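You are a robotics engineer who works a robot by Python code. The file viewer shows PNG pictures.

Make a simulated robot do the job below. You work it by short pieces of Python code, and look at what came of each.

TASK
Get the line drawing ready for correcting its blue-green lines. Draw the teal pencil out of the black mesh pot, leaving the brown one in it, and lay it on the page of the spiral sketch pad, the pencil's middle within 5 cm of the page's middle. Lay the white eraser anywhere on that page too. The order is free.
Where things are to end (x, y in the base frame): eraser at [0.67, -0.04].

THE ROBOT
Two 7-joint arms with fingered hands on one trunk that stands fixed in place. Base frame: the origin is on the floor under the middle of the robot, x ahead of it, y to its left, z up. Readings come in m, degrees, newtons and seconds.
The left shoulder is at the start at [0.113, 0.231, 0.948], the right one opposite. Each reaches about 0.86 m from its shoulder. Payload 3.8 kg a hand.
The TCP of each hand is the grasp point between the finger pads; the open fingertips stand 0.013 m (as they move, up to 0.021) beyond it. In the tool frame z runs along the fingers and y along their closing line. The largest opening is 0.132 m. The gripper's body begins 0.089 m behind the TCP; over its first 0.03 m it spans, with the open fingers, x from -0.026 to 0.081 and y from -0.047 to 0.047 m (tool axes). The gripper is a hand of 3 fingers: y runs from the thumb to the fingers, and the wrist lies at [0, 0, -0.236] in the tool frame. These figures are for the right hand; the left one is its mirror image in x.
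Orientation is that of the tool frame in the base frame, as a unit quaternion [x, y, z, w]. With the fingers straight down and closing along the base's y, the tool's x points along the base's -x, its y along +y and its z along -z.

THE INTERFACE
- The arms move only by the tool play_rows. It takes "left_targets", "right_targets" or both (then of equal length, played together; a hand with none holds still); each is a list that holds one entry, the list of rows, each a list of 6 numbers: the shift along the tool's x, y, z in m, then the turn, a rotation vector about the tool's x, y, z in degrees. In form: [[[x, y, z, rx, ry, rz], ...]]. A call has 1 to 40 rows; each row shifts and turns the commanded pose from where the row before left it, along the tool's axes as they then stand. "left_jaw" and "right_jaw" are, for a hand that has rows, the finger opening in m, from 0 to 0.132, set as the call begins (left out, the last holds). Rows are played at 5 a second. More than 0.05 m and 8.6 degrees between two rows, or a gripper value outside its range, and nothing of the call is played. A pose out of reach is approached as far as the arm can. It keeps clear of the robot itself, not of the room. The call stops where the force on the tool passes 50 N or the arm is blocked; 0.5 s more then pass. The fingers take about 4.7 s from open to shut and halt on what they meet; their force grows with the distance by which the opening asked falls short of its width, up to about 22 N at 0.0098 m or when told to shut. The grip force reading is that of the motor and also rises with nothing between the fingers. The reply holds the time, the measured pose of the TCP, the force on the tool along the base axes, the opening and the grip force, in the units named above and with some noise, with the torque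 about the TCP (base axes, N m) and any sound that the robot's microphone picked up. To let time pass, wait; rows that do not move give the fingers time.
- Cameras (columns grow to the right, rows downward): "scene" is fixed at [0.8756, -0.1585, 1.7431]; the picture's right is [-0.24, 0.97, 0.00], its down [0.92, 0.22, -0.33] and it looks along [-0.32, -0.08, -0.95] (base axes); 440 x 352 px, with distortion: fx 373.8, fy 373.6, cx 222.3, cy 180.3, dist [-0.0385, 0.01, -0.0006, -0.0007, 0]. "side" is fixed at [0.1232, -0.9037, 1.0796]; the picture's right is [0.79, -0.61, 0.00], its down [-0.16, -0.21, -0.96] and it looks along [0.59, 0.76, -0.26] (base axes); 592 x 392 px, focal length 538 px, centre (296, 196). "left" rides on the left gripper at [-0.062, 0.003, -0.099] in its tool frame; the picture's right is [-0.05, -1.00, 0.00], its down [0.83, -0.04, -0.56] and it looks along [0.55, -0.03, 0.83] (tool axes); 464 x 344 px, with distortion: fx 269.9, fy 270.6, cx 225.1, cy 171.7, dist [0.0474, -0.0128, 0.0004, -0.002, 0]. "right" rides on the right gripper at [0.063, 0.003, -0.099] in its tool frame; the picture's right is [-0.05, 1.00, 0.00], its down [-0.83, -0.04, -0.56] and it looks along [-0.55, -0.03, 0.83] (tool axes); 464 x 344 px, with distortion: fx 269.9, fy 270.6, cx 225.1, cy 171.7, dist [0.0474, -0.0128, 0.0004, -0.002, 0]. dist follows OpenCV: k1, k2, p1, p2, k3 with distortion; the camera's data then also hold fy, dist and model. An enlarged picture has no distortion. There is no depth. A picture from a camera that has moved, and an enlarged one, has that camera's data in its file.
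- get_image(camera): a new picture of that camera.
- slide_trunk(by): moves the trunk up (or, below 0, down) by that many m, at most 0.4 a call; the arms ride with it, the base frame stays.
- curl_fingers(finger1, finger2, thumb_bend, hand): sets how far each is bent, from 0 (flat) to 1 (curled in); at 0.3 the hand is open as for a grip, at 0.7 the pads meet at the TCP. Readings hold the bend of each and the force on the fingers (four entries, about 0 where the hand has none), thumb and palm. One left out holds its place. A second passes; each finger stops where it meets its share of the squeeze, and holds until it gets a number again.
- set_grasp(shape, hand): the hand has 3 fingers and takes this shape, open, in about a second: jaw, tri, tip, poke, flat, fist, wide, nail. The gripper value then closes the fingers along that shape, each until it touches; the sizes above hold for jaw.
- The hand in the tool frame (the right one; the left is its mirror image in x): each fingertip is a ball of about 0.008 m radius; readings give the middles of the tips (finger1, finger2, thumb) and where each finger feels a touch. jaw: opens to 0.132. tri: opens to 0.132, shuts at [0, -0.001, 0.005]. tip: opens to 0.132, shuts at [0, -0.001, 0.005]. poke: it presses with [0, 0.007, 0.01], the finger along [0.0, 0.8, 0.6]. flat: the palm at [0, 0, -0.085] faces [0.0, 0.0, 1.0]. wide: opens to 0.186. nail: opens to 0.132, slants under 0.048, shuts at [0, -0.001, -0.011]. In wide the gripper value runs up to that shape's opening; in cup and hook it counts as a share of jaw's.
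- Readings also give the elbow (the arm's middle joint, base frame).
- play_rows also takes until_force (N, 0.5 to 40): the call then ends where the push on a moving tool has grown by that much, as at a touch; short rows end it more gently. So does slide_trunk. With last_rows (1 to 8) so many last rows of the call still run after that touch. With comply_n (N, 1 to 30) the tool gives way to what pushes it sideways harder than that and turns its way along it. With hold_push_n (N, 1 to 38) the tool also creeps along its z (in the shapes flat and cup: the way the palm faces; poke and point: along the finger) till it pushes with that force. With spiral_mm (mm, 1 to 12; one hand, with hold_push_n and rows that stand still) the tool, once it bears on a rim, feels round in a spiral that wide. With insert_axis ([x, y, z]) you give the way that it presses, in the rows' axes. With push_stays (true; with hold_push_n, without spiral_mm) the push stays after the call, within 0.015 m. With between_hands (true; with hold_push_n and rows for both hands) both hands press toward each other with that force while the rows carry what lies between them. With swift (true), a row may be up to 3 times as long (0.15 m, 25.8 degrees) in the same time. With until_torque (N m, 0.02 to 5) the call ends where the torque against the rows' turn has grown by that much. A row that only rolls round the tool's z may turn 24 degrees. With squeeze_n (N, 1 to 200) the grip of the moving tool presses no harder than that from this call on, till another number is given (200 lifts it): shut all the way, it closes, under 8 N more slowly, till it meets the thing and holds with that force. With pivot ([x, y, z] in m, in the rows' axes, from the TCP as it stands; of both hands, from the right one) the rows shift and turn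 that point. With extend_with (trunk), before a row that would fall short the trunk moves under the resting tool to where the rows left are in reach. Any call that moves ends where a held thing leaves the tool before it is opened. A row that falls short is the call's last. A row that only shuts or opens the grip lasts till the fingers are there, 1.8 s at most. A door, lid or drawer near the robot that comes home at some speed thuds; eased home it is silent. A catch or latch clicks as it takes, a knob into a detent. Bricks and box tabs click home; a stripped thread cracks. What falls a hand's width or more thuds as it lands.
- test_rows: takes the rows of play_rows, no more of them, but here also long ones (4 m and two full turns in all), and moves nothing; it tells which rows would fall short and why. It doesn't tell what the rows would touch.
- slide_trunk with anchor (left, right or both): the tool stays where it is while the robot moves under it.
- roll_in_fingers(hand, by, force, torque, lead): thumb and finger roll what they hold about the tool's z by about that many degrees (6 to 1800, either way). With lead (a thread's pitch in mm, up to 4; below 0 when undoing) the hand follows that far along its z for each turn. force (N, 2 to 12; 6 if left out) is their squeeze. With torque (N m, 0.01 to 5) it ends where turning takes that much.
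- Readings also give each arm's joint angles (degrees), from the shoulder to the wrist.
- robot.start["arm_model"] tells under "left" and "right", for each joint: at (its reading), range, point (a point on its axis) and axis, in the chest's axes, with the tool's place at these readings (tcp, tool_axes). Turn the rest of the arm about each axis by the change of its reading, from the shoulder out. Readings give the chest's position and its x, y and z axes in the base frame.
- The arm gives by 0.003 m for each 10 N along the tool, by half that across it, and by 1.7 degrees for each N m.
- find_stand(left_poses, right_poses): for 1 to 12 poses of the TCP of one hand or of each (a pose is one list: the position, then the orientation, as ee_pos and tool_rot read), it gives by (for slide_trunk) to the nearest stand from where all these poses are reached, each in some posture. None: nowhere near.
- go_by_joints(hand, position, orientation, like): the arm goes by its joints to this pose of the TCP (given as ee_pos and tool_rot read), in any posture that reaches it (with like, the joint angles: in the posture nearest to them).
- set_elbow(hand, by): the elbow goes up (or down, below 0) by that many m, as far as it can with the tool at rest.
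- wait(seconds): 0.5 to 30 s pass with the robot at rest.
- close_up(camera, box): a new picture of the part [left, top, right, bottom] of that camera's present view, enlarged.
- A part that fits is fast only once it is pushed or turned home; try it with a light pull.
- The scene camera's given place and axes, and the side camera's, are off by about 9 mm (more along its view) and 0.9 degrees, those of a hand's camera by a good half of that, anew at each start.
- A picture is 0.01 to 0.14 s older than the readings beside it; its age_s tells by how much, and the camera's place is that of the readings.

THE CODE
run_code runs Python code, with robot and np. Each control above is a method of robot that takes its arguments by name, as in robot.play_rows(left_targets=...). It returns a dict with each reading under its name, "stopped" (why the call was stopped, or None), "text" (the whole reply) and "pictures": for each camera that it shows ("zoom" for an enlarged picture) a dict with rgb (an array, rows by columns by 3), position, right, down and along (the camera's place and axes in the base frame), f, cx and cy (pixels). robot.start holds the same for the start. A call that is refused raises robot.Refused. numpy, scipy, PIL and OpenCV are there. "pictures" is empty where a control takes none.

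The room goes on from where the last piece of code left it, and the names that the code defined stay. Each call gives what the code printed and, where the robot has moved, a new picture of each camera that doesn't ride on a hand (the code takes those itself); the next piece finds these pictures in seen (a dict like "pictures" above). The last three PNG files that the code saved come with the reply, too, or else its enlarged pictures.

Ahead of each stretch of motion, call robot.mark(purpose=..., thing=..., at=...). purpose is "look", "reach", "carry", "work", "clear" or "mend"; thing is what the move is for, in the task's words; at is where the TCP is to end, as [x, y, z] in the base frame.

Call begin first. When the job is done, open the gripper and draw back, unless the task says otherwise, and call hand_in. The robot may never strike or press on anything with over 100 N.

Request:
begin()

```text
The code runs in /workdir/runs/start0.
time_s: 0.0
left_ee_pos: [0.4986, 0.0944, 1.0328]
left_tool_rot: [0.0, 1.0, 0.0, 0.0]
left_contact_force: [0.3, -0.6, -0.1]
left_torque: [0.0, -0.01, -0.03]
left_width: 0.1316
left_grip_force: 0.1
left_shape: jaw
left_bend: [0.3, 0.3, 0.3]
left_finger forces: [0.0, 0.0, 0.0, 0.1, 0.0, 0.1]
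left_fingertips: [[-0.0121, 0.0738, 0.0046], [0.0119, 0.0732, 0.0047], [-0.0002, -0.0749, 0.0039]]
left_joint angles: [158.1, 55.0, -75.4, 77.8, -60.0, 115.2, -24.6]
left_elbow: [0.3641, 0.3211, 1.1305]
right_ee_pos: [0.4166, -0.3686, 0.9912]
right_tool_rot: [0.0, 1.0, 0.0, 0.0]
right_contact_force: [0.2, 0.7, 1.0]
right_torque: [0.0, 0.02, -0.02]
right_width: 0.1317
right_grip_force: 0.1
right_shape: jaw
right_bend: [0.3, 0.3, 0.3]
right_finger forces: [0.0, 0.0, 0.0, 0.0, 0.1, 0.0]
right_fingertips: [[0.0126, 0.074, 0.0044], [-0.0123, 0.0735, 0.0043], [-0.0004, -0.0757, 0.0041]]
right_joint angles: [45.2, 134.9, 13.4, 95.4, -45.5, 103.3, 115.5]
right_elbow: [0.1503, -0.4711, 1.1386]
trunk travel left (down, up): [-0.227, 0.254]
chest position: [0.0671, 0.0004, 0.9335]
chest axes: [[0.8029, -0.0002, -0.5961], [0.0002, 1.0, 0.0], [0.5961, -0.0001, 0.8029]]
at 0 s; pictures: scene, side
```

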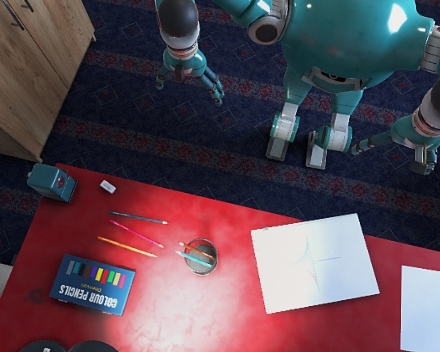

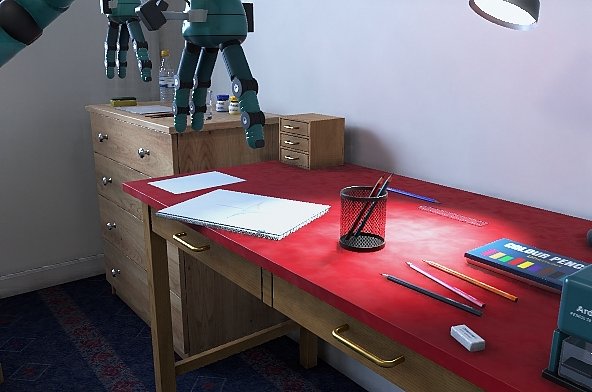

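```python
from PIL import Image
print(robot.start.keys())
for k,p in robot.start['pictures'].items():
    print(k,{a:b for a,b in p.items() if a!='rgb'})
print(robot.start['arm_model'])
def cu(cam,box,name):
    r=robot.close_up(camera=cam,box=box)
    p=r['pictures']['zoom']
    Image.fromarray(p['rgb']).save(name)
    print(name,p['rgb'].shape,{a:b for a,b in p.items() if a!='rgb'})
    return p
z1=cu('scene',[165,225,235,285],'z1.png')
z2=cu('side',[320,165,420,260],'z2.png')
z3=cu('scene',[235,200,395,328],'z3.png')
```

```text
dict_keys(['stopped', 'text', 'time_s', 'left_ee_pos', 'left_tool_rot', 'left_contact_force', 'left_torque', 'left_width', 'left_grip_force', 'left_shape', 'left_bend', 'left_finger forces', 'left_fingertips', 'left_joint angles', 'left_elbow', 'right_ee_pos', 'right_tool_rot', 'right_contact_force', 'right_torque', 'right_width', 'right_grip_force', 'right_shape', 'right_bend', 'right_finger forces', 'right_fingertips', 'right_joint angles', 'right_elbow', 'trunk travel left (down, up)', 'chest position', 'chest axes', 'pictures', 'arm_model'])
scene {'position': array([ 0.8756, -0.1585,  1.7431]), 'right': array([-0.2365,  0.9716,  0.    ]), 'down': array([ 0.9183,  0.2235, -0.3266]), 'along': array([-0.3174, -0.0772, -0.9452]), 'f': 373.8, 'cx': 222.3, 'cy': 180.3, 'fy': 373.6, 'dist': array([-0.0385,  0.01  , -0.0006, -0.0007,  0.    ]), 'model': 'radial', 'age_s': 0.025}
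right {'position': array([ 0.3556, -0.3675,  1.0898]), 'right': array([5.260e-02, 9.986e-01, 4.000e-04]), 'down': array([ 0.8303, -0.044 ,  0.5556]), 'along': array([ 0.555 , -0.0289, -0.8314]), 'f': 269.9, 'cx': 225.1, 'cy': 171.7, 'fy': 270.6, 'dist': array([ 0.0474, -0.0128,  0.0004, -0.002 ,  0.    ]), 'model': 'radial', 'age_s': 0.037}
left {'position': array([0.5611, 0.0976, 1.1311]), 'right': array([ 5.210e-02, -9.986e-01,  6.000e-04]), 'down': array([-0.831 , -0.0431,  0.5547]), 'along': array([-0.5539, -0.0293, -0.8321]), 'f': 269.9, 'cx': 225.1, 'cy': 171.7, 'fy': 270.6, 'dist': array([ 0.0474, -0.0128,  0.0004, -0.002 ,  0.    ]), 'model': 'radial', 'age_s': 0.046}
side {'position': array([ 0.1232, -0.9037,  1.0796]), 'right': array([ 0.7915, -0.6112,  0.    ]), 'down': array([-0.1602, -0.2075, -0.965 ]), 'along': array([ 0.5898,  0.7638, -0.2621]), 'f': 538.5, 'cx': 296.0, 'cy': 196.0, 'age_s': 0.053}
{'left': {'at': [158.13, 54.99, -75.39, 77.84, -59.96, 115.16, -24.61], 'range': [[-66.0, 170.0], [-23.0, 147.0], [-147.0, 147.0], [2.0, 144.0], [-164.0, 164.0], [-115.0, 115.0], [-172.0, 172.0]], 'point': [[0.02, 0.1739, 0.0], [0.0276, 0.2313, 0.0376], [0.0561, 0.267, 0.1228], [0.1221, 0.323, 0.3333], [0.1354, 0.261, 0.4104], [0.1453, 0.0946, 0.525], [0.1781, 0.0945, 0.4809]], 'axis': [[0.0, -0.9553, -0.2955], [-0.928, -0.1101, 0.3559], [-0.2944, -0.3688, -0.8817], [0.9556, -0.1262, -0.2662], [-0.0492, 0.8225, -0.5666], [0.7299, 0.4168, 0.5418], [-0.5962, 0.0005, 0.8028]], 'slides': [False, False, False, False, False, False, False], 'tcp': [0.2863, 0.0945, 0.3353], 'tool_axes': [[-0.8028, -0.0004, -0.5962], [0.0, 1.0, -0.0006], [0.5962, -0.0005, -0.8028]]}, 'right': {'at': [45.16, 134.89, 13.44, 95.35, -45.49, 103.28, 115.49], 'range': [[-66.0, 170.0], [-23.0,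 147.0], [-147.0, 147.0], [2.0, 144.0], [-164.0, 164.0], [-115.0, 115.0], [-172.0, 172.0]], 'point': [[0.02, -0.1739, 0.0], [0.0345, -0.2411, 0.0057], [0.0026, -0.3136, 0.0613], [-0.0558, -0.4723, 0.2137], [-0.0099, -0.4535, 0.3002], [0.1051, -0.3689, 0.4436], [0.1379, -0.3689, 0.3995]], 'axis': [[0.0, -0.9553, 0.2955], [-0.7051, -0.2096, -0.6774], [-0.3296, -0.749, 0.5748], [-0.7745, 0.5626, 0.289], [0.5683, 0.4183, 0.7086], [-0.3448, 0.903, -0.2565], [0.5965, -0.0001, -0.8026]], 'slides': [False, False, False, False, False, False, False], 'tcp': [0.2461, -0.3689, 0.2539], 'tool_axes': [[-0.8026, 0.0006, -0.5965], [0.0006, 1.0, 0.0003], [0.5965, -0.0001, -0.8026]]}}
z1.png (351, 440, 3) {'position': array([ 0.8756, -0.1585,  1.7431]), 'right': array([-0.2365,  0.9716,  0.    ]), 'down': array([ 0.9183,  0.2235, -0.3266]), 'along': array([-0.3174, -0.0772, -0.9452]), 'f': 2167.0, 'cx': 349.5, 'cy': -259.4, 'age_s': 0.025}
z2.png (392, 592, 3) {'position': array([ 0.1232, -0.9037,  1.0796]), 'right': array([ 0.7915, -0.6112,  0.    ]), 'down': array([-0.1602, -0.2075, -0.965 ]), 'along': array([ 0.5898,  0.7638, -0.2621]), 'f': 2222.0, 'cx': -9.3, 'cy': 127.9, 'age_s': 0.053}
z3.png (351, 440, 3) {'position': array([ 0.8756, -0.1585,  1.7431]), 'right': array([-0.2365,  0.9716,  0.    ]), 'down': array([ 0.9183,  0.2235, -0.3266]), 'along': array([-0.3174, -0.0772, -0.9452]), 'f': 1006.1, 'cx': -33.0, 'cy': -53.2, 'age_s': 0.025}
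at 0 s; pictures: z1.png, z2.png, z3.png
```

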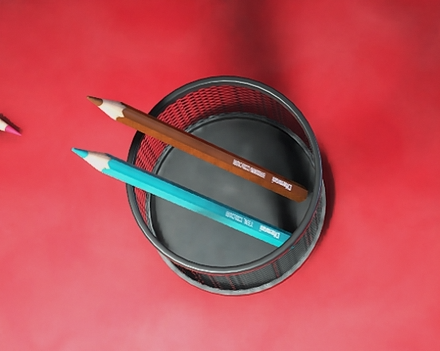

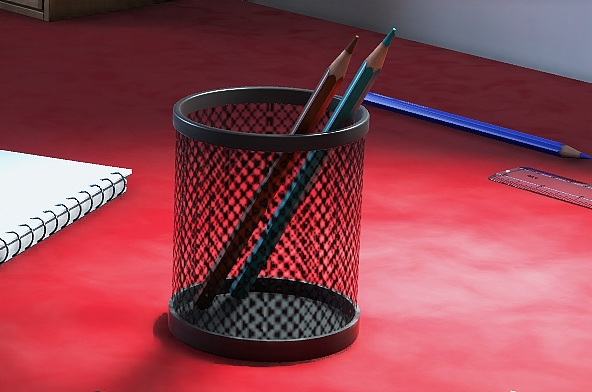

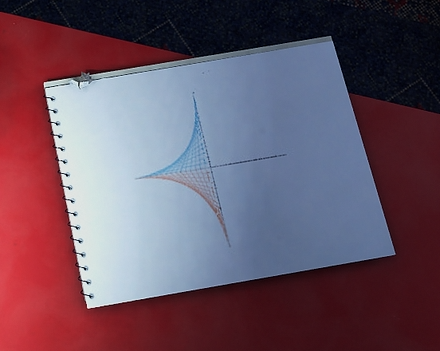

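```python
z4=cu('scene',[80,165,140,210],'z4.png')
z5=cu('side',[430,310,510,365],'z5.png')
z6=cu('side',[140,160,345,260],'z6.png')
```

```text
z4.png (351, 440, 3) {'position': array([ 0.8756, -0.1585,  1.7431]), 'right': array([-0.2365,  0.9716,  0.    ]), 'down': array([ 0.9183,  0.2235, -0.3266]), 'along': array([-0.3174, -0.0772, -0.9452]), 'f': 2714.8, 'cx': 1038.4, 'cy': 122.6, 'age_s': 0.025}
z5.png (392, 592, 3) {'position': array([ 0.1232, -0.9037,  1.0796]), 'right': array([ 0.7915, -0.6112,  0.    ]), 'down': array([-0.1602, -0.2075, -0.965 ]), 'along': array([ 0.5898,  0.7638, -0.2621]), 'f': 3838.1, 'cx': -944.1, 'cy': -812.5, 'age_s': 0.053}
z6.png (392, 592, 3) {'position': array([ 0.1232, -0.9037,  1.0796]), 'right': array([ 0.7915, -0.6112,  0.    ]), 'down': array([-0.1602, -0.2075, -0.965 ]), 'along': array([ 0.5898,  0.7638, -0.2621]), 'f': 1555.1, 'cx': 450.5, 'cy': 155.6, 'age_s': 0.053}
at 0 s; pictures: z4.png, z5.png, z6.png
```

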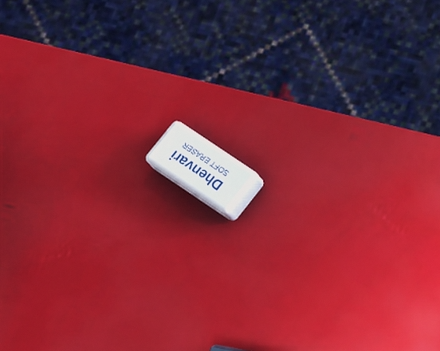

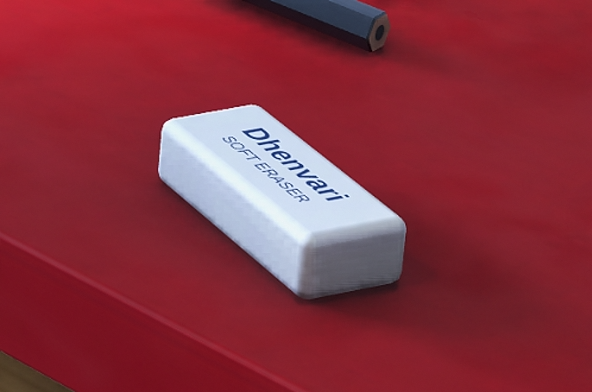

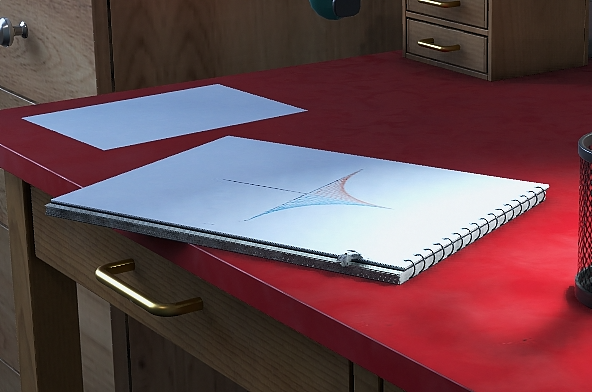

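```python
def gi(cam,name,sc=2):
    r=robot.get_image(camera=cam)
    p=r['pictures'][cam]
    im=Image.fromarray(p['rgb']); im=im.resize((im.width*sc,im.height*sc),Image.LANCZOS); im.save(name)
    return p
hr0=gi('right','hr0.png'); hl0=gi('left','hl0.png'); sc0=gi('scene','sc0.png',3); sd0=robot.get_image(camera='side')['pictures']['side']
```

```text
at 0 s; pictures: hr0.png, hl0.png, sc0.png
```

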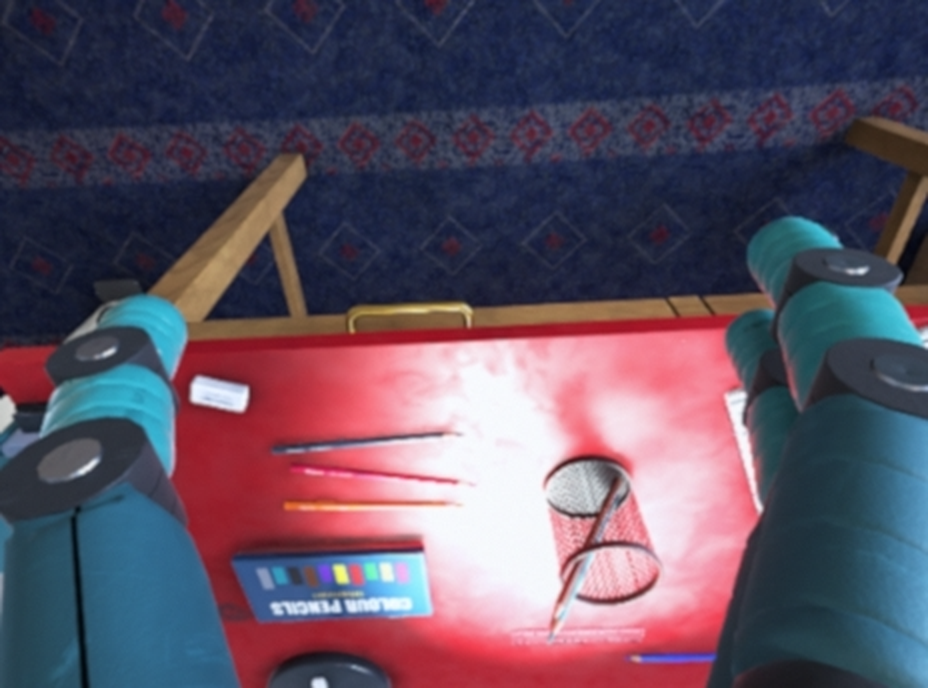

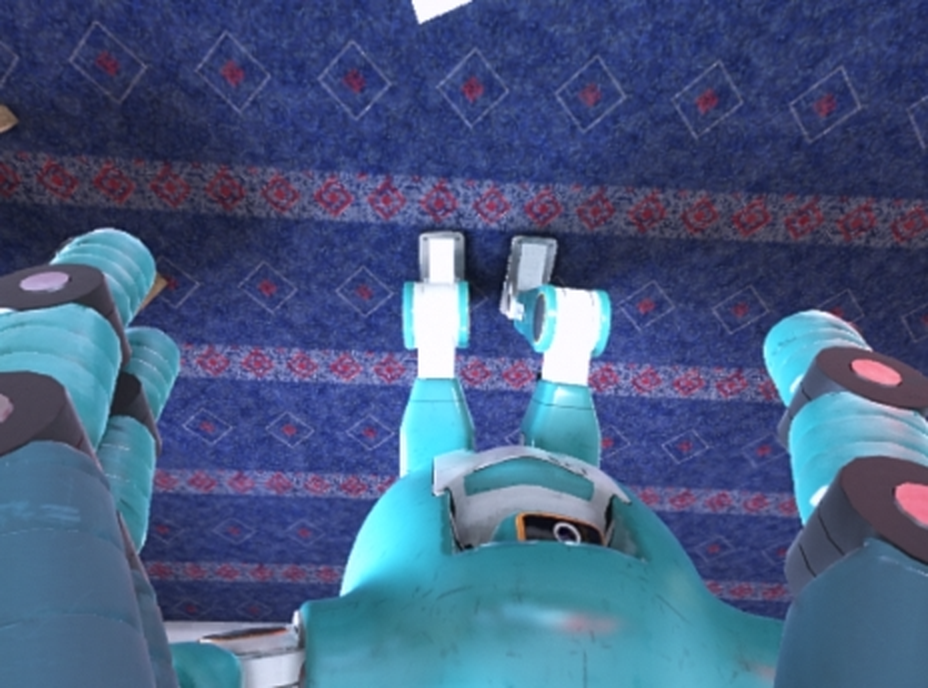

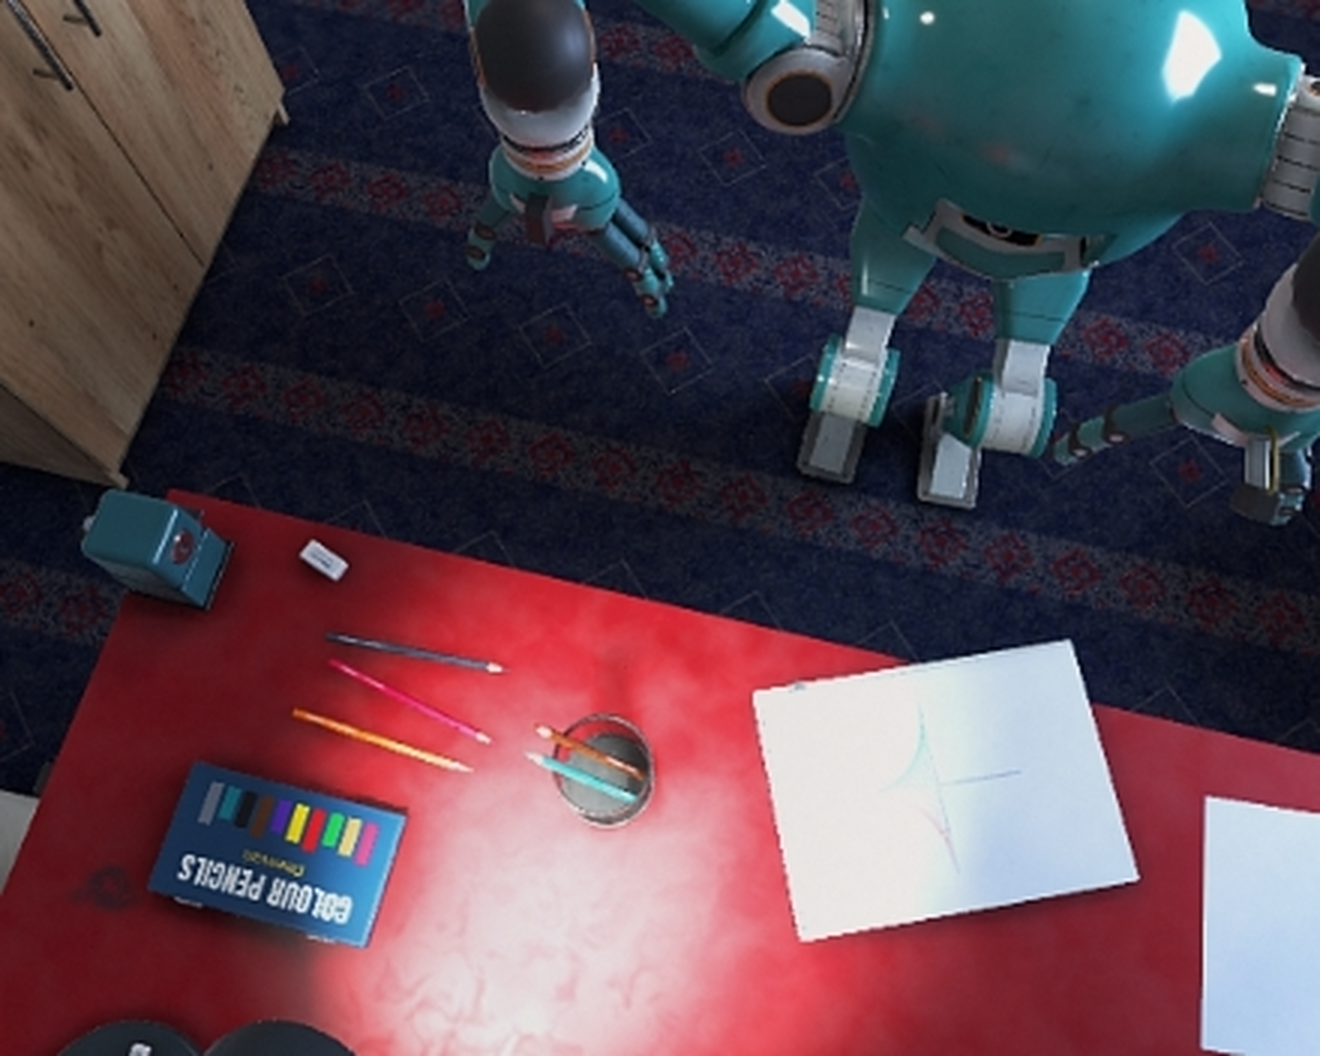

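```python
z7=cu('scene',[245,212,300,256],'z7.png')
z8=cu('side',[235,210,295,250],'z8.png')
z9=cu('right',[250,220,360,330],'z9.png')
```

```text
z7.png (351, 440, 3) {'position': array([ 0.8756, -0.1585,  1.7431]), 'right': array([-0.2365,  0.9716,  0.    ]), 'down': array([ 0.9183,  0.2235, -0.3266]), 'along': array([-0.3174, -0.0772, -0.9452]), 'f': 2959.1, 'cx': -179.0, 'cy': -251.2, 'age_s': 0.025}
z8.png (392, 592, 3) {'position': array([ 0.1232, -0.9037,  1.0796]), 'right': array([ 0.7915, -0.6112,  0.    ]), 'down': array([-0.1602, -0.2075, -0.965 ]), 'along': array([ 0.5898,  0.7638, -0.2621]), 'f': 5277.4, 'cx': 599.8, 'cy': -137.2, 'age_s': 0.053}
z9.png (348, 464, 3) {'position': array([ 0.3556, -0.3675,  1.0898]), 'right': array([5.260e-02, 9.986e-01, 4.000e-04]), 'down': array([ 0.8303, -0.044 ,  0.5556]), 'along': array([ 0.555 , -0.0289, -0.8314]), 'f': 870.6, 'cx': -23.5, 'cy': -153.9, 'age_s': 0.037}
at 0 s; pictures: z7.png, z8.png, z9.png
```

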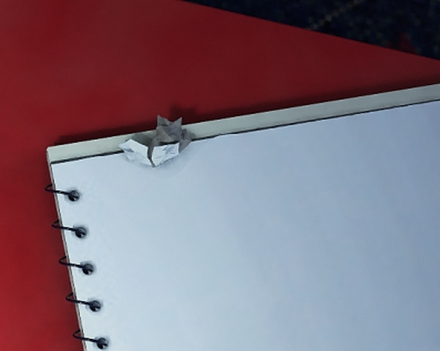

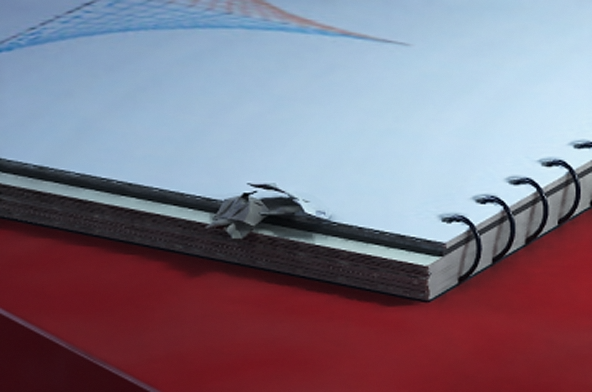

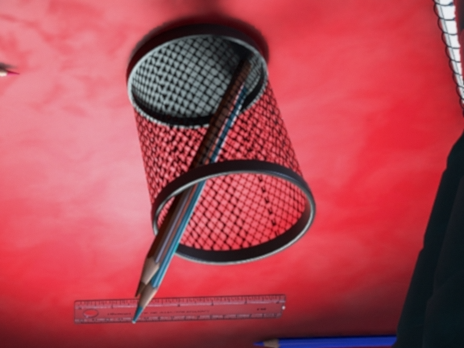

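```python
za=cu('scene',[90,200,180,272],'za.png')
zb=cu('side',[370,240,530,330],'zb.png')
zc=cu('right',[85,160,255,280],'zc.png')
```

```text
za.png (351, 440, 3) {'position': array([ 0.8756, -0.1585,  1.7431]), 'right': array([-0.2365,  0.9716,  0.    ]), 'down': array([ 0.9183,  0.2235, -0.3266]), 'along': array([-0.3174, -0.0772, -0.9452]), 'f': 1804.2, 'cx': 643.3, 'cy': -95.3, 'age_s': 0.025}
zb.png (392, 592, 3) {'position': array([ 0.1232, -0.9037,  1.0796]), 'right': array([ 0.7915, -0.6112,  0.    ]), 'down': array([-0.1602, -0.2075, -0.965 ]), 'along': array([ 0.5898,  0.7638, -0.2621]), 'f': 1992.5, 'cx': -273.8, 'cy': -133.3, 'age_s': 0.053}
zc.png (348, 464, 3) {'position': array([ 0.3556, -0.3675,  1.0898]), 'right': array([5.260e-02, 9.986e-01, 4.000e-04]), 'down': array([ 0.8303, -0.044 ,  0.5556]), 'along': array([ 0.555 , -0.0289, -0.8314]), 'f': 745.6, 'cx': 381.3, 'cy': 42.0, 'age_s': 0.037}
at 0 s; pictures: za.png, zb.png, zc.png
```

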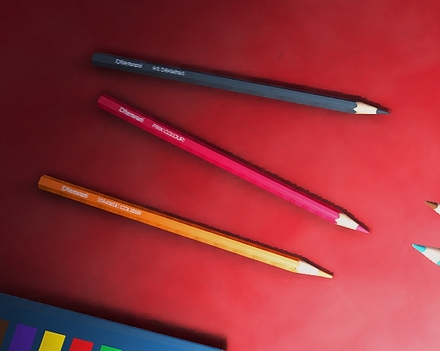

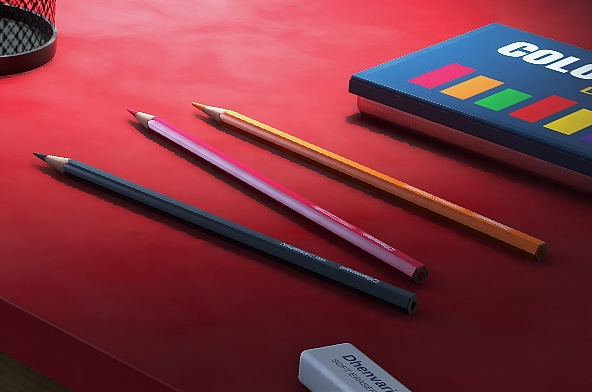

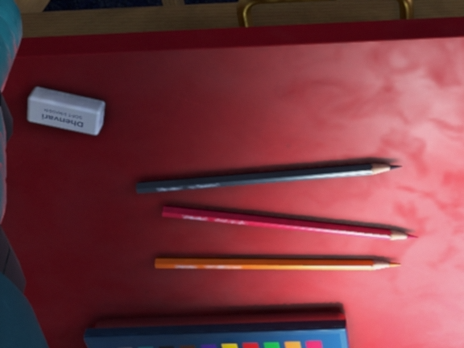

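```python
zd=cu('scene',[145,50,235,122],'zd.png')
ze=cu('side',[160,70,280,160],'ze.png')
zf=cu('side',[95,40,165,90],'zf.png')
```

```text
zd.png (351, 440, 3) {'position': array([ 0.8756, -0.1585,  1.7431]), 'right': array([-0.2365,  0.9716,  0.    ]), 'down': array([ 0.9183,  0.2235, -0.3266]), 'along': array([-0.3174, -0.0772, -0.9452]), 'f': 1804.2, 'cx': 376.6, 'cy': 632.5, 'age_s': 0.025}
ze.png (392, 592, 3) {'position': array([ 0.1232, -0.9037,  1.0796]), 'right': array([ 0.7915, -0.6112,  0.    ]), 'down': array([-0.1602, -0.2075, -0.965 ]), 'along': array([ 0.5898,  0.7638, -0.2621]), 'f': 2345.5, 'cx': 627.0, 'cy': 548.8, 'age_s': 0.053}
zf.png (392, 592, 3) {'position': array([ 0.1232, -0.9037,  1.0796]), 'right': array([ 0.7915, -0.6112,  0.    ]), 'down': array([-0.1602, -0.2075, -0.965 ]), 'along': array([ 0.5898,  0.7638, -0.2621]), 'f': 4221.9, 'cx': 1597.4, 'cy': 1223.0, 'age_s': 0.053}
at 0 s; pictures: zd.png, ze.png, zf.png
```

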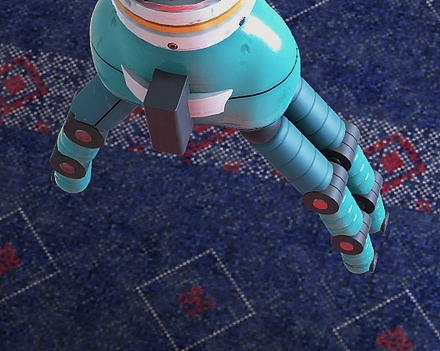

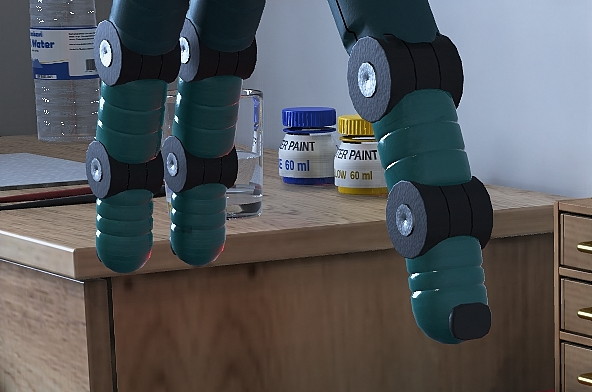

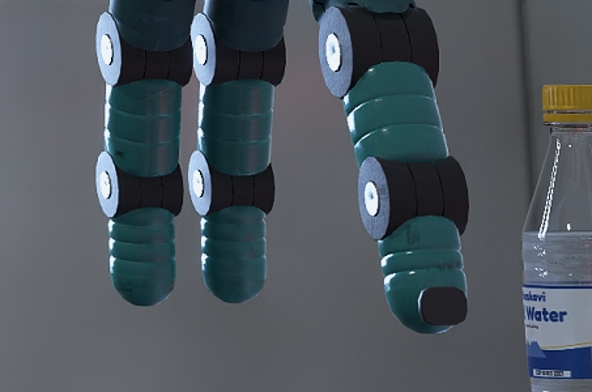

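```python
from scipy.spatial.transform import Rotation as Rot
from scipy.optimize import least_squares
def camR(p):
    R=np.array([p['right'],p['down'],p['along']],float)
    U,_,V=np.linalg.svd(R); return U@V
def proj(p,X,d=np.zeros(6)):
    R=camR(p)
    c=R@(np.array(X)-p['position'])-d[:3]
    c=Rot.from_rotvec(d[3:]).apply(c)
    x,y=c[0]/c[2],c[1]/c[2]
    if 'dist' in p and p['dist'] is not None:
        k1,k2,p1,p2,k3=p['dist']; r2=x*x+y*y; k=1+k1*r2+k2*r2*r2
        x,y=x*k+2*p1*x*y+p2*(r2+2*x*x), y*k+p1*(r2+2*y*y)+2*p2*x*y
    return np.array([p['f']*x+p['cx'],p.get('fy',p['f'])*y+p['cy']])
obs={
'tealtip':[('scene',z1,(72,150)),('side',z2,(395,28)),('right',z9,(133,323))],
'browntip':[('scene',z1,(87,97)),('side',z2,(357,36)),('right',z9,(136,297))],
'blacktip':[('scene',za,(390,113)),('side',zb,(33,154)),('right',zc,(401,167))],
'pinktip':[('scene',za,(369,232)),('side',zb,(127,110)),('right',zc,(419,237))],
'ortip':[('scene',za,(333,276)),('side',zb,(192,103)),('right',zc,(401,265))],
'blackend':[('scene',za,(93,59)),('side',zb,(413,305)),('right',zc,(137,188))],
'pinkend':[('scene',za,(99,101)),('side',zb,(421,275)),('right',zc,(162,212))],
'orend':[('scene',za,(40,181)),('side',zb,(542,251)),('right',zc,(155,264))],
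'padA':[('scene',z3,(45,88)),('side',z6,(406,268))],
'padB':[('scene',z3,(332,41)),('side',z6,(52,199))],
'padC':[('scene',z3,(396,255)),('side',z6,(228,136))],
'padD':[('scene',z3,(88,308)),('side',z6,(549,185))],
'erC':[('scene',z4,(204,172)),('side',z5,(283,169)),('right',zc,(64,115))],
}
known={
'rf1':([0.4046,-0.2946,0.9867],[('side',ze,(125,245))]),
'rf2':([0.4286,-0.2946,0.9867],[('side',ze,(198,240)),('scene',zd,(360,258))]),
'rth':([0.4166,-0.4438,0.9872],[('side',ze,(450,306)),('scene',zd,(70,177))]),
'lf1':([0.4866,0.1680,1.0282],[('side',zf,(142,273))]),
'lf2':([0.5106,0.1680,1.0282],[('side',zf,(234,270))]),
'lth':([0.4986,0.0194,1.0289],[('side',zf,(425,292))]),
}
cams=['scene','side','right']
def BA(obs,known,verbose=True):
    names=list(obs)
    def res(v):
        D={c:v[6*i:6*i+6] for i,c in enumerate(cams)}
        P=v[18:].reshape(-1,3)
        r=[]
        for n,X in zip(names,P):
            for c,p,uv in obs[n]:
                dist=np.linalg.norm(X-p['position'])
                s=np.hypot(1.0,0.0003*p['f']/dist)
                r+=list((proj(p,X,D[c])-uv)/s)
        for n,(X,l) in known.items():
            for c,p,uv in l:
                dist=np.linalg.norm(np.array(X)-p['position'])
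                s=0.0012*p['f']/dist
                r+=list((proj(p,X,D[c])-uv)/s)
        for c in cams:
            k=0.55 if c=='right' else 1
            r+=list(D[c][:3]/(np.array([.005,.005,.008])*k))+list(D[c][3:]/(np.radians(.55)*k))
        return np.array(r)
    v0=np.r_[np.zeros(18),np.tile([0.65,-0.3,0.75],len(names))]
    s=least_squares(res,v0)
    D={c:s.x[6*i:6*i+6] for i,c in enumerate(cams)}
    P=dict(zip(names,s.x[18:].reshape(-1,3)))
    cov=np.linalg.inv(s.jac.T@s.jac); sd=np.sqrt(np.diag(cov))[18:].reshape(-1,3)
    if verbose:
        print('cost',s.cost,len(s.fun))
        for c in cams: print(c,np.round(D[c][:3]*1000,1),np.round(np.degrees(D[c][3:]),2))
        for n,e in zip(names,sd): print(n,np.round(P[n],4),np.round(e*1000,1),[np.round(proj(p,P[n],D[c])-uv,1).tolist() for c,p,uv in obs[n]])
        for n,(X,l) in known.items(): print(n,[np.round(proj(p,X,D[c])-uv,1).tolist() for c,p,uv in l])
    return D,P
D,P=BA(obs,known)
for a in ['black','pink','or']: print(np.linalg.norm(P[a+'tip']-P[a+'end']))
```

```text
cost 18.6344933489959 104
scene [-11.   -2.9   0.6] [-0.7   0.5  -0.13]
side [-8.9  1.1 -0.4] [ 0.18 -0.11  0.04]
right [-0.1  2.1 -8.1] [ 0.08  0.14 -0.14]
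tealtip [ 0.7697 -0.317   0.8831] [2.2 1.1 1.9] [[-0.8, -0.2], [-0.2, 0.7], [0.8, 0.4]]
browntip [ 0.748  -0.3169  0.8828] [2.1 1.1 1.9] [[-0.2, -0.1], [-0.4, 0.8], [0.1, 0.8]]
blacktip [ 0.6843 -0.3733  0.7458] [2.  1.2 2.3] [[-0.3, 0.1], [0.4, -0.6], [0.4, -1.1]]
pinktip [ 0.7514 -0.3649  0.7457] [2.3 1.3 2.5] [[0.9, 0.4], [-0.3, -0.3], [-1.4, -0.0]]
ortip [ 0.7793 -0.3777  0.7461] [2.5 1.3 2.6] [[-0.2, 0.3], [-0.5, -0.1], [-0.3, -0.1]]
blackend [ 0.6938 -0.5467  0.746 ] [2.  1.8 2.5] [[0.9, -0.1], [0.8, -0.3], [-0.2, -0.4]]
pinkend [ 0.7162 -0.5351  0.746 ] [2.1 1.8 2.5] [[0.9, -0.1], [1.0, -0.6], [-0.1, -0.9]]
orend [ 0.7675 -0.5517  0.7465] [2.4 1.9 2.7] [[0.8, 0.2], [0.5, -0.4], [-0.5, -0.6]]
padA [ 0.6589 -0.1525  0.7519] [2.1 1.8 2.3] [[-0.5, 0.4], [-0.5, -0.1]]
padB [0.5436 0.1189 0.7529] [1.9 3.3 2.2] [[-0.0, 0.0], [-0.0, -0.0]]
padC [0.7358 0.2022 0.7516] [2.9 3.8 2.7] [[0.1, -0.1], [0.2, 0.1]]
padD [ 0.8508 -0.0699  0.7523] [3.2 2.1 3. ] [[-0.2, 0.1], [-0.2, -0.0]]
erC [ 0.6267 -0.5722  0.7527] [1.7 1.8 2.3] [[-1.3, -0.5], [-1.4, 1.2], [0.8, 1.5]]
rf1 [[-5.7, -0.3]]
rf2 [[-1.5, -2.4], [-0.7, 0.1]]
rth [[1.7, 3.3], [0.2, -1.5]]
lf1 [[-0.1, -1.0]]
lf2 [[3.0, -0.7]]
lth [[4.0, 1.0]]
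0.1737098639505862
0.17381720000142306
0.1744054696035881
at 0 s; pictures: none, as the robot has not moved
```

```python
def ray(p,uv,d=np.zeros(6)):
    R=camR(p)
    x=(uv[0]-p['cx'])/p['f']; y=(uv[1]-p['cy'])/p.get('fy',p['f'])
    if 'dist' in p and p['dist'] is not None:
        import cv2
        K=np.array([[p['f'],0,p['cx']],[0,p['fy'],p['cy']],[0,0,1]])
        x,y=cv2.undistortPoints(np.array([[uv]],float),K,np.array(p['dist'],float))[0,0]
    v=R.T@Rot.from_rotvec(d[3:]).inv().apply([x,y,1])
    return p['position']+R.T@d[:3], v/np.linalg.norm(v)
def onz(p,uv,z,d):
    o,v=ray(p,uv,d); return o+v*(z-o[2])/v[2]
def tri(l):
    A=np.zeros((3,3));b=np.zeros(3)
    for c,p,uv in l:
        o,v=ray(p,uv,D[c]); M=np.eye(3)-np.outer(v,v); A+=M; b+=M@o
    return np.linalg.solve(A,b)
def up(p,name,box=None,sc=3):
    im=Image.fromarray(p['rgb'])
    if box: im=im.crop(box)
    im.resize((im.width*sc,im.height*sc),Image.LANCZOS).save(name)
print('teal bot',tri([('scene',z1,(289,243)),('side',z2,(236,294))]))
print('brown bot',tri([('scene',z1,(305,197)),('side',z2,(202,305))]))
for uv in [(177,120),(264,178),(235,221),(145,157)]: print(onz(z4,uv,0.751,D['scene']))
for uv in [(163,120),(255,103),(406,218),(303,238)]: print(onz(z5,uv,0.7527,D['side']))
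for uv in [(160,180),(303,302),(401,280)]: print(onz(z5,uv,0.742,D['side']))
up(z1,'a.png',(50,50,350,310),4); up(z2,'b.png',(150,10,420,370),3); up(z4,'c.png',(120,100,290,240),5)
```

```text
teal bot [ 0.76989135 -0.23271272  0.74776476]
brown bot [ 0.7490258  -0.23153394  0.74698598]
[ 0.6085934  -0.58988097  0.751     ]
[ 0.62325118 -0.54892313  0.751     ]
[ 0.64242063 -0.55401579  0.751     ]
[ 0.62594509 -0.59677046  0.751     ]
[ 0.62503407 -0.54984257  0.7527    ]
[ 0.64241568 -0.55587189  0.7527    ]
[ 0.62974761 -0.59369188  0.7527    ]
[ 0.61123139 -0.58714826  0.7527    ]
[ 0.62426918 -0.55079536  0.742     ]
[ 0.61072484 -0.58858679  0.742     ]
[ 0.62900843 -0.59440437  0.742     ]
at 0 s; pictures: a.png, b.png, c.png
```

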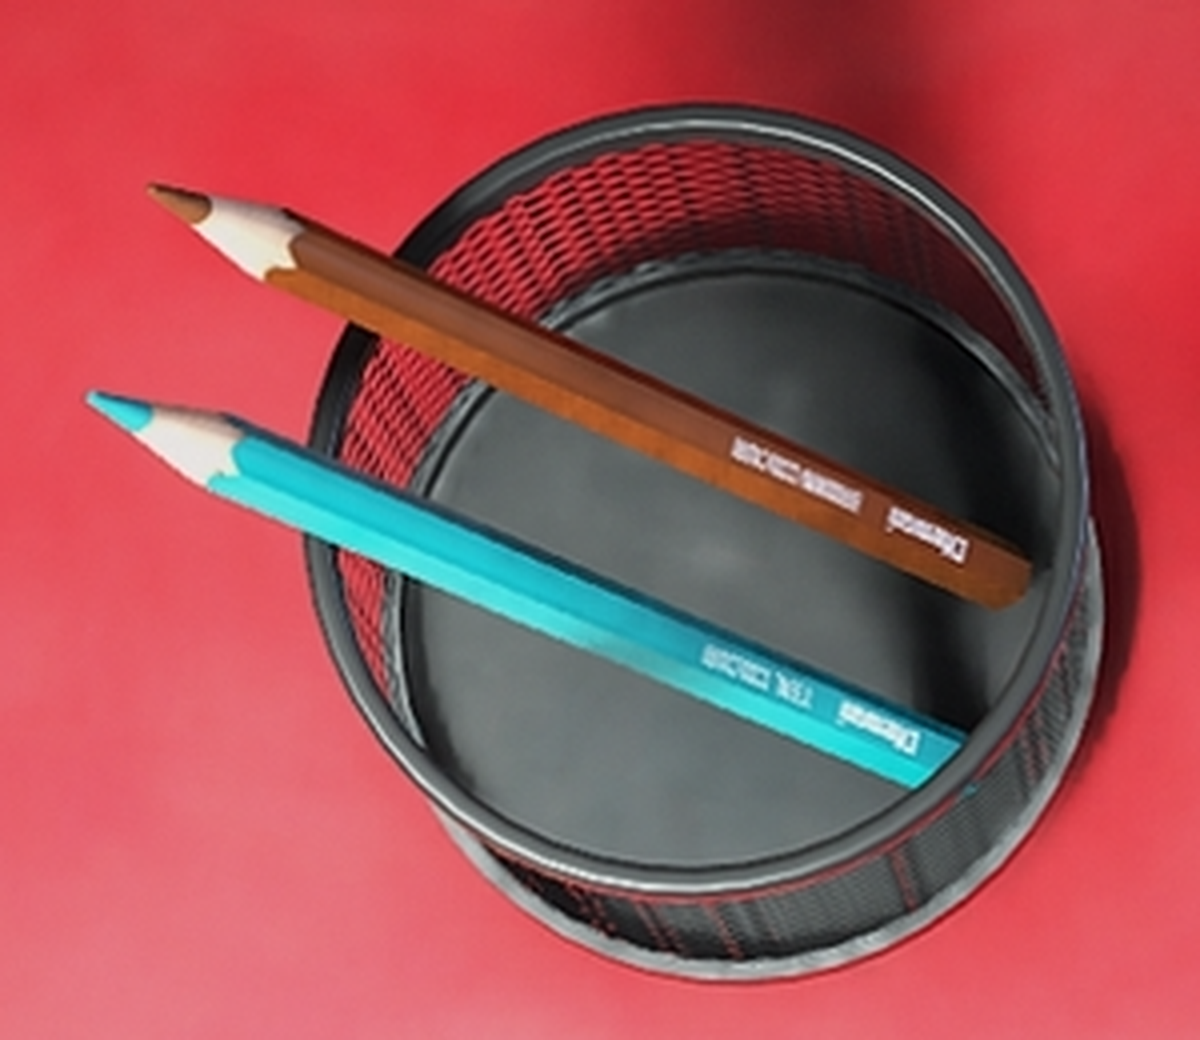

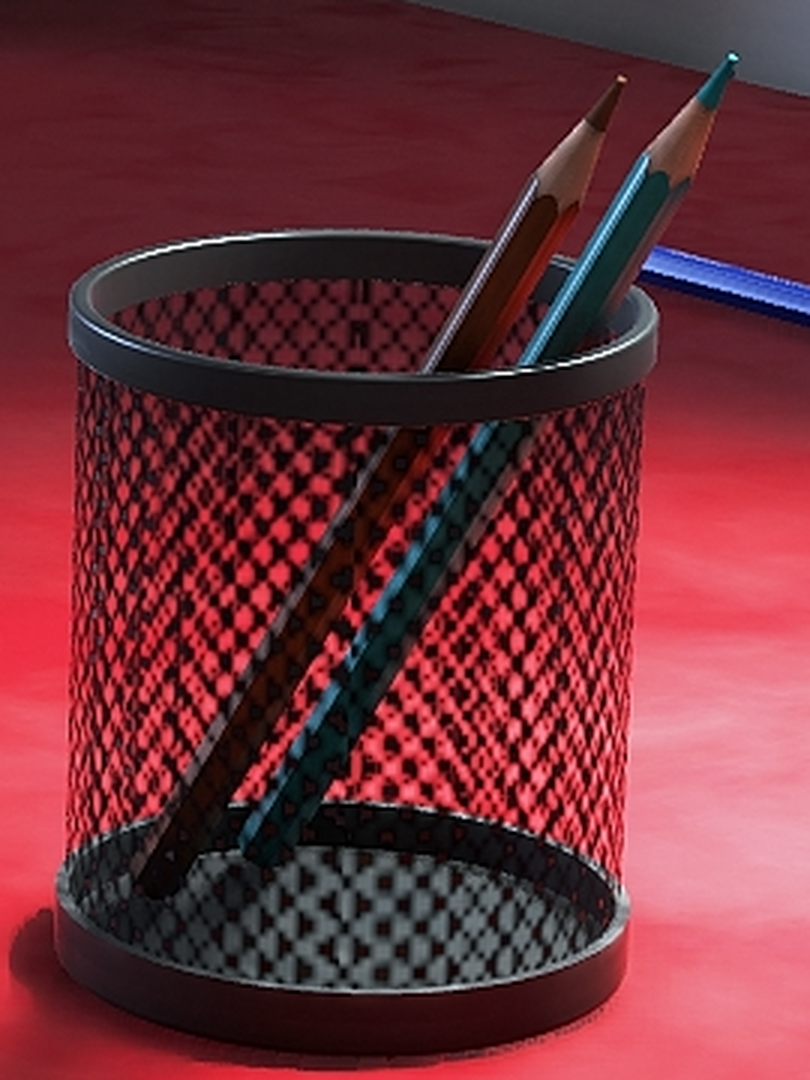

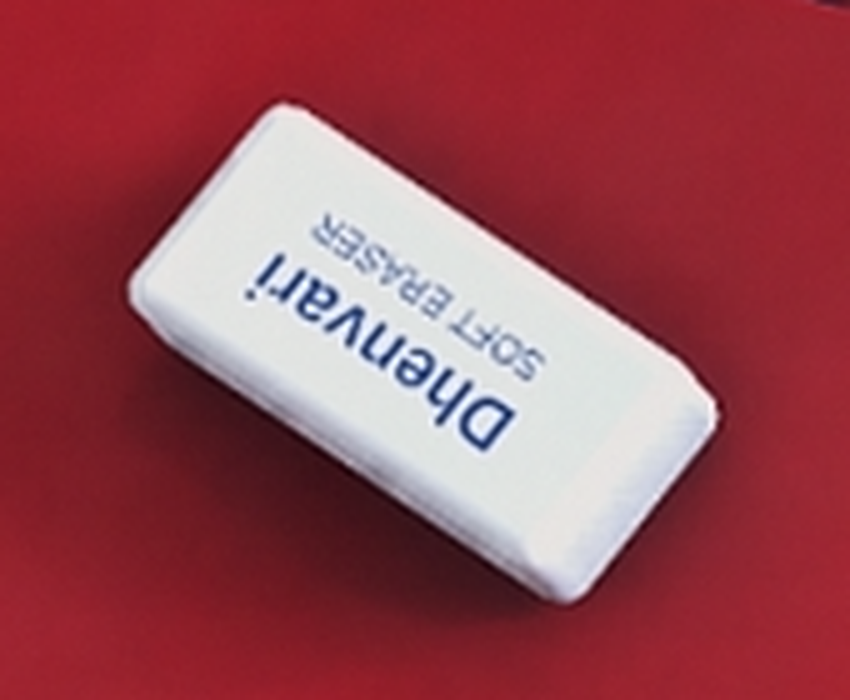

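```python
rim=[('scene',z1,(50+u/4,50+v/4)) for u,v in [(700,125),(900,160),(1040,330),(1050,640),(870,840),(640,885),(430,780),(325,570),(345,370),(500,195)]]
rim+=[('side',z2,(150+u/3,10+v/3)) for u,v in [(80,300),(200,240),(360,230),(480,243),(650,320),(540,368),(360,374),(180,355)]]
def rr(v):
    return [np.linalg.norm(onz(p,uv,v[2],D[c])[:2]-v[:2])-v[3] for c,p,uv in rim]
s=least_squares(rr,[0.76,-0.26,0.84,0.04]); print(s.x,np.round(s.fun*1000,1))
pot=s.x
tip=P['tealtip']; bot=np.array([0.7699,-0.2322,0.747]); a=(tip-bot)/np.linalg.norm(tip-bot); print(a,np.linalg.norm(tip-bot))
print('rim contact from tip',np.dot(tip-np.array([0.77,pot[1]-np.sqrt((pot[3]-0.0015)**2-(0.77-pot[0])**2),pot[2]]),a))
print('cone end',np.linalg.norm(tri([('scene',z1,(50+230/4,50+452/4)),('side',z2,(150+668/3,10+170/3))])-tip))

def pose(r,h='right'): return np.array(r[h+'_ee_pos']),Rot.from_quat(r[h+'_tool_rot'])
def frame(z,y):
    z=np.array(z,float); z/=np.linalg.norm(z); y=np.array(y,float); y-=z*(y@z); y/=np.linalg.norm(y)
    return Rot.from_matrix(np.array([np.cross(y,z),y,z]).T)
def hd(deg): return np.array([np.cos(np.radians(deg)),np.sin(np.radians(deg)),0])
def torows(p0,R0,poses):
    rows=[]
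    for p,R in poses:
        rows.append([float(x) for x in np.r_[R0.inv().apply(np.array(p)-p0),(R0.inv()*R).as_rotvec(degrees=True)]]); p0,R0=np.array(p),R
    return rows
p0,R0=pose(robot.start)
DOWN=[0,0,-1]
for h in (-19.6,160.4,70.4):
    Re=frame(DOWN,hd(h))
    for dh in (0,30):
        Rp=frame(DOWN,hd(h+dh))
        t=robot.test_rows(right_targets=[torows(p0,R0,[([0.627,-0.572,0.83],Re),([0.627,-0.572,0.756],Re),([0.62,-0.55,0.83],Re),([0.67,-0.04,0.83],Rp),([0.67,-0.04,0.766],Rp)])])
        print(h,dh,t['text'])
```

```text
[ 0.75926727 -0.25978615  0.83923328  0.03935745] [-0.4  1.4 -0.1 -0.2 -0.4 -0.1 -0.2 -0.2  0.1 -1.1 -0.3 -0.3  1.  -0.5
  0.8  1.  -1.   0.6]
[-0.0011053  -0.52869858  0.84880892] 0.16038267277395946
rim contact from tip 0.04831561629409871
cone end 0.021493951364461878
-19.6 0 right hand would fall short: row 1, 2, 3, 4, 5 (row 1: joint 2 at its end (1 is at the shoulder); short by 0.049 m and 15.0 degrees; another posture of the arm reaches the last pose; with extend_with the robot looks for a place from which the rows are in reach)
right fingertips at the last pose, as now bent (base frame): [[0.745, -0.054, 0.761], [0.737, -0.077, 0.761], [0.6, -0.015, 0.762]]
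-19.6 30 right hand would fall short: row 1, 2, 3, 4, 5 (row 1: joint 2 at its end (1 is at the shoulder); short by 0.049 m and 15.0 degrees; another posture of the arm reaches the last pose; with extend_with the robot looks for a place from which the rows are in reach)
right fingertips at the last pose, as now bent (base frame): [[0.742, -0.015, 0.761], [0.746, -0.039, 0.761], [0.597, -0.054, 0.762]]
160.4 0 right hand would fall short: row 1, 2, 3, 4, 5 (row 1: joint 2 at its end (1 is at the shoulder); short by 0.048 m and 10.0 degrees; another posture of the arm reaches the last pose; with extend_with the robot looks for a place from which the rows are in reach)
right fingertips at the last pose, as now bent (base frame): [[0.597, -0.027, 0.761], [0.605, -0.004, 0.761], [0.742, -0.066, 0.762]]
160.4 30 right hand would fall short: row 1, 2, 3, 4, 5 (row 1: joint 2 at its end (1 is at the shoulder); short by 0.048 m and 10.0 degrees; another posture of the arm reaches the last pose; with extend_with the robot looks for a place from which the rows are in reach)
right fingertips at the last pose, as now bent (base frame): [[0.6, -0.066, 0.761], [0.596, -0.042, 0.761], [0.745, -0.027, 0.762]]
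70.4 0 right hand would fall short: row 1, 2, 3, 4, 5 (row 1: joint 2 at its end (1 is at the shoulder); short by 0.048 m and 3.0 degrees; another posture of the arm reaches the last pose; with extend_with the robot looks for a place from which the rows are in reach)
right fingertips at the last pose, as now bent (base frame): [[0.685, 0.033, 0.761], [0.707, 0.025, 0.761], [0.646, -0.111, 0.762]]
70.4 30 right hand would fall short: row 1, 2, 3, 4, 5 (row 1: joint 2 at its end (1 is at the shoulder); short by 0.048 m and 3.0 degrees; another posture of the arm reaches the last pose; with extend_with the robot looks for a place from which the rows are in reach)
right fingertips at the last pose, as now bent (base frame): [[0.646, 0.03, 0.761], [0.669, 0.034, 0.761], [0.684, -0.114, 0.762]]
at 0 s; pictures: scene, side
```

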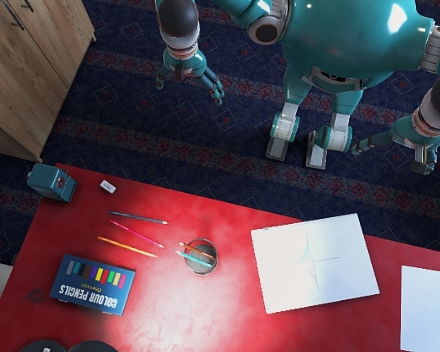

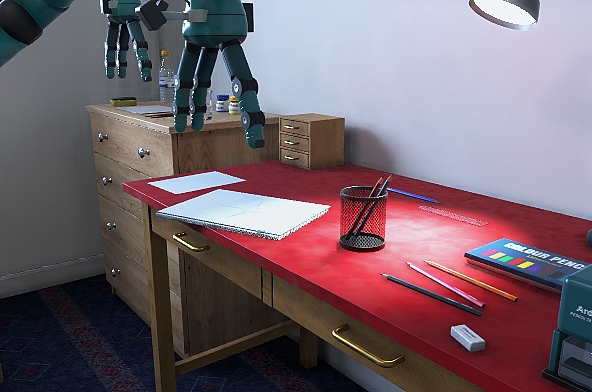

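```python
AM=robot.start['arm_model']
chestp=np.array(robot.start['chest position']); chestR=np.array(robot.start['chest axes']).T
def FK(q,h='right',cp=None,cR=None):
    cp=chestp if cp is None else cp; cR=chestR if cR is None else cR
    m=AM[h]; R=np.eye(3); t=np.zeros(3); pts=[]
    for i in range(7):
        ax=np.array(m['axis'][i]); ax=ax/np.linalg.norm(ax); pt=np.array(m['point'][i])
        pts.append(cp+cR@(R@pt+t))
        Ri=Rot.from_rotvec(ax*np.radians(q[i]-m['at'][i])).as_matrix()
        t=t+R@(pt-Ri@pt); R=R@Ri
    T=np.array(m['tool_axes']).T
    return cp+cR@(R@np.array(m['tcp'])+t), Rot.from_matrix(cR@R@T), np.array(pts)
q0=np.array(robot.start['right_joint angles'])
pp,RR,pts=FK(q0); print(pp,RR.as_quat(),pts.round(3))
def IK(p,R,qs,h='right',w=1e-5,cp=None,cR=None,marg=2):
    lim=np.array(AM[h]['range']); lo=lim[:,0]+marg; hi=lim[:,1]-marg
    def f(q):
        a_,b_,_=FK(q,h,cp,cR)
        return np.r_[a_-p,0.2*(b_*R.inv()).as_rotvec(),w*(q-qs)]
    s=least_squares(f,np.clip(qs,lo+.01,hi-.01),bounds=(lo,hi),max_nfev=60)
    return s.x,np.linalg.norm(s.fun[:6])
rng=np.random.default_rng(0)
lim=np.array(AM['right']['range'])
def sols(p,R,n=12,h='right'):
    out=[]
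    for k in range(n):
        qs=q0 if k==0 else rng.uniform(lim[:,0],lim[:,1])
        q,e=IK(np.array(p),R,qs,h,w=1e-6)
        if e<0.001: out.append(q); print('  ',q.round(0),'elbow',FK(q,h)[2][3].round(2))
    return out
for h in (-19.6,160.4):
    print(h); sols([0.627,-0.572,0.756],frame(DOWN,hd(h)))
    print(robot.find_stand(right_poses=[[0.627,-0.572,z]+list(frame(DOWN,hd(h)).as_quat()) for z in (0.756,0.83)])['text'])
```

```text
[ 0.41573766 -0.3686329   0.99055682] [ 3.82526502e-04  9.99999820e-01 -4.62165112e-04 -2.61469950e-05] [[ 0.083 -0.174  0.922]
 [ 0.098 -0.241  0.918]
 [ 0.106 -0.313  0.981]
 [ 0.149 -0.472  1.138]
 [ 0.238 -0.453  1.18 ]
 [ 0.416 -0.368  1.227]
 [ 0.416 -0.368  1.172]]
-19.6
   [ 136.   55.  145.   26. -140.  -84.  -23.] elbow [ 0.39 -0.38  1.  ]
   [125.  48. 102.  27. -91. -95. -28.] elbow [ 0.41 -0.37  0.97]
by: None
160.4
   [ 110.   71.  -45.   27. -110.  101.   -1.] elbow [ 0.36 -0.44  0.95]
   [117.  74. -74.  27. -87.  95.   0.] elbow [ 0.36 -0.45  0.97]
   [116.  49.  68.  27. 128. 104. -25.] elbow [ 0.4  -0.38  0.94]
   [ 133.   72. -128.   27.  -46.   85.   -4.] elbow [ 0.36 -0.43  1.  ]
   [117.  49.  73.  27. 122. 103. -26.] elbow [ 0.4  -0.38  0.94]
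   [127.  49. 107.  27.  83.  94. -28.] elbow [ 0.4  -0.37  0.97]
   [121.  48.  88.  27. -75. -99. 153.] elbow [ 0.41 -0.38  0.95]
by: None
at 0 s; pictures: scene, side
```

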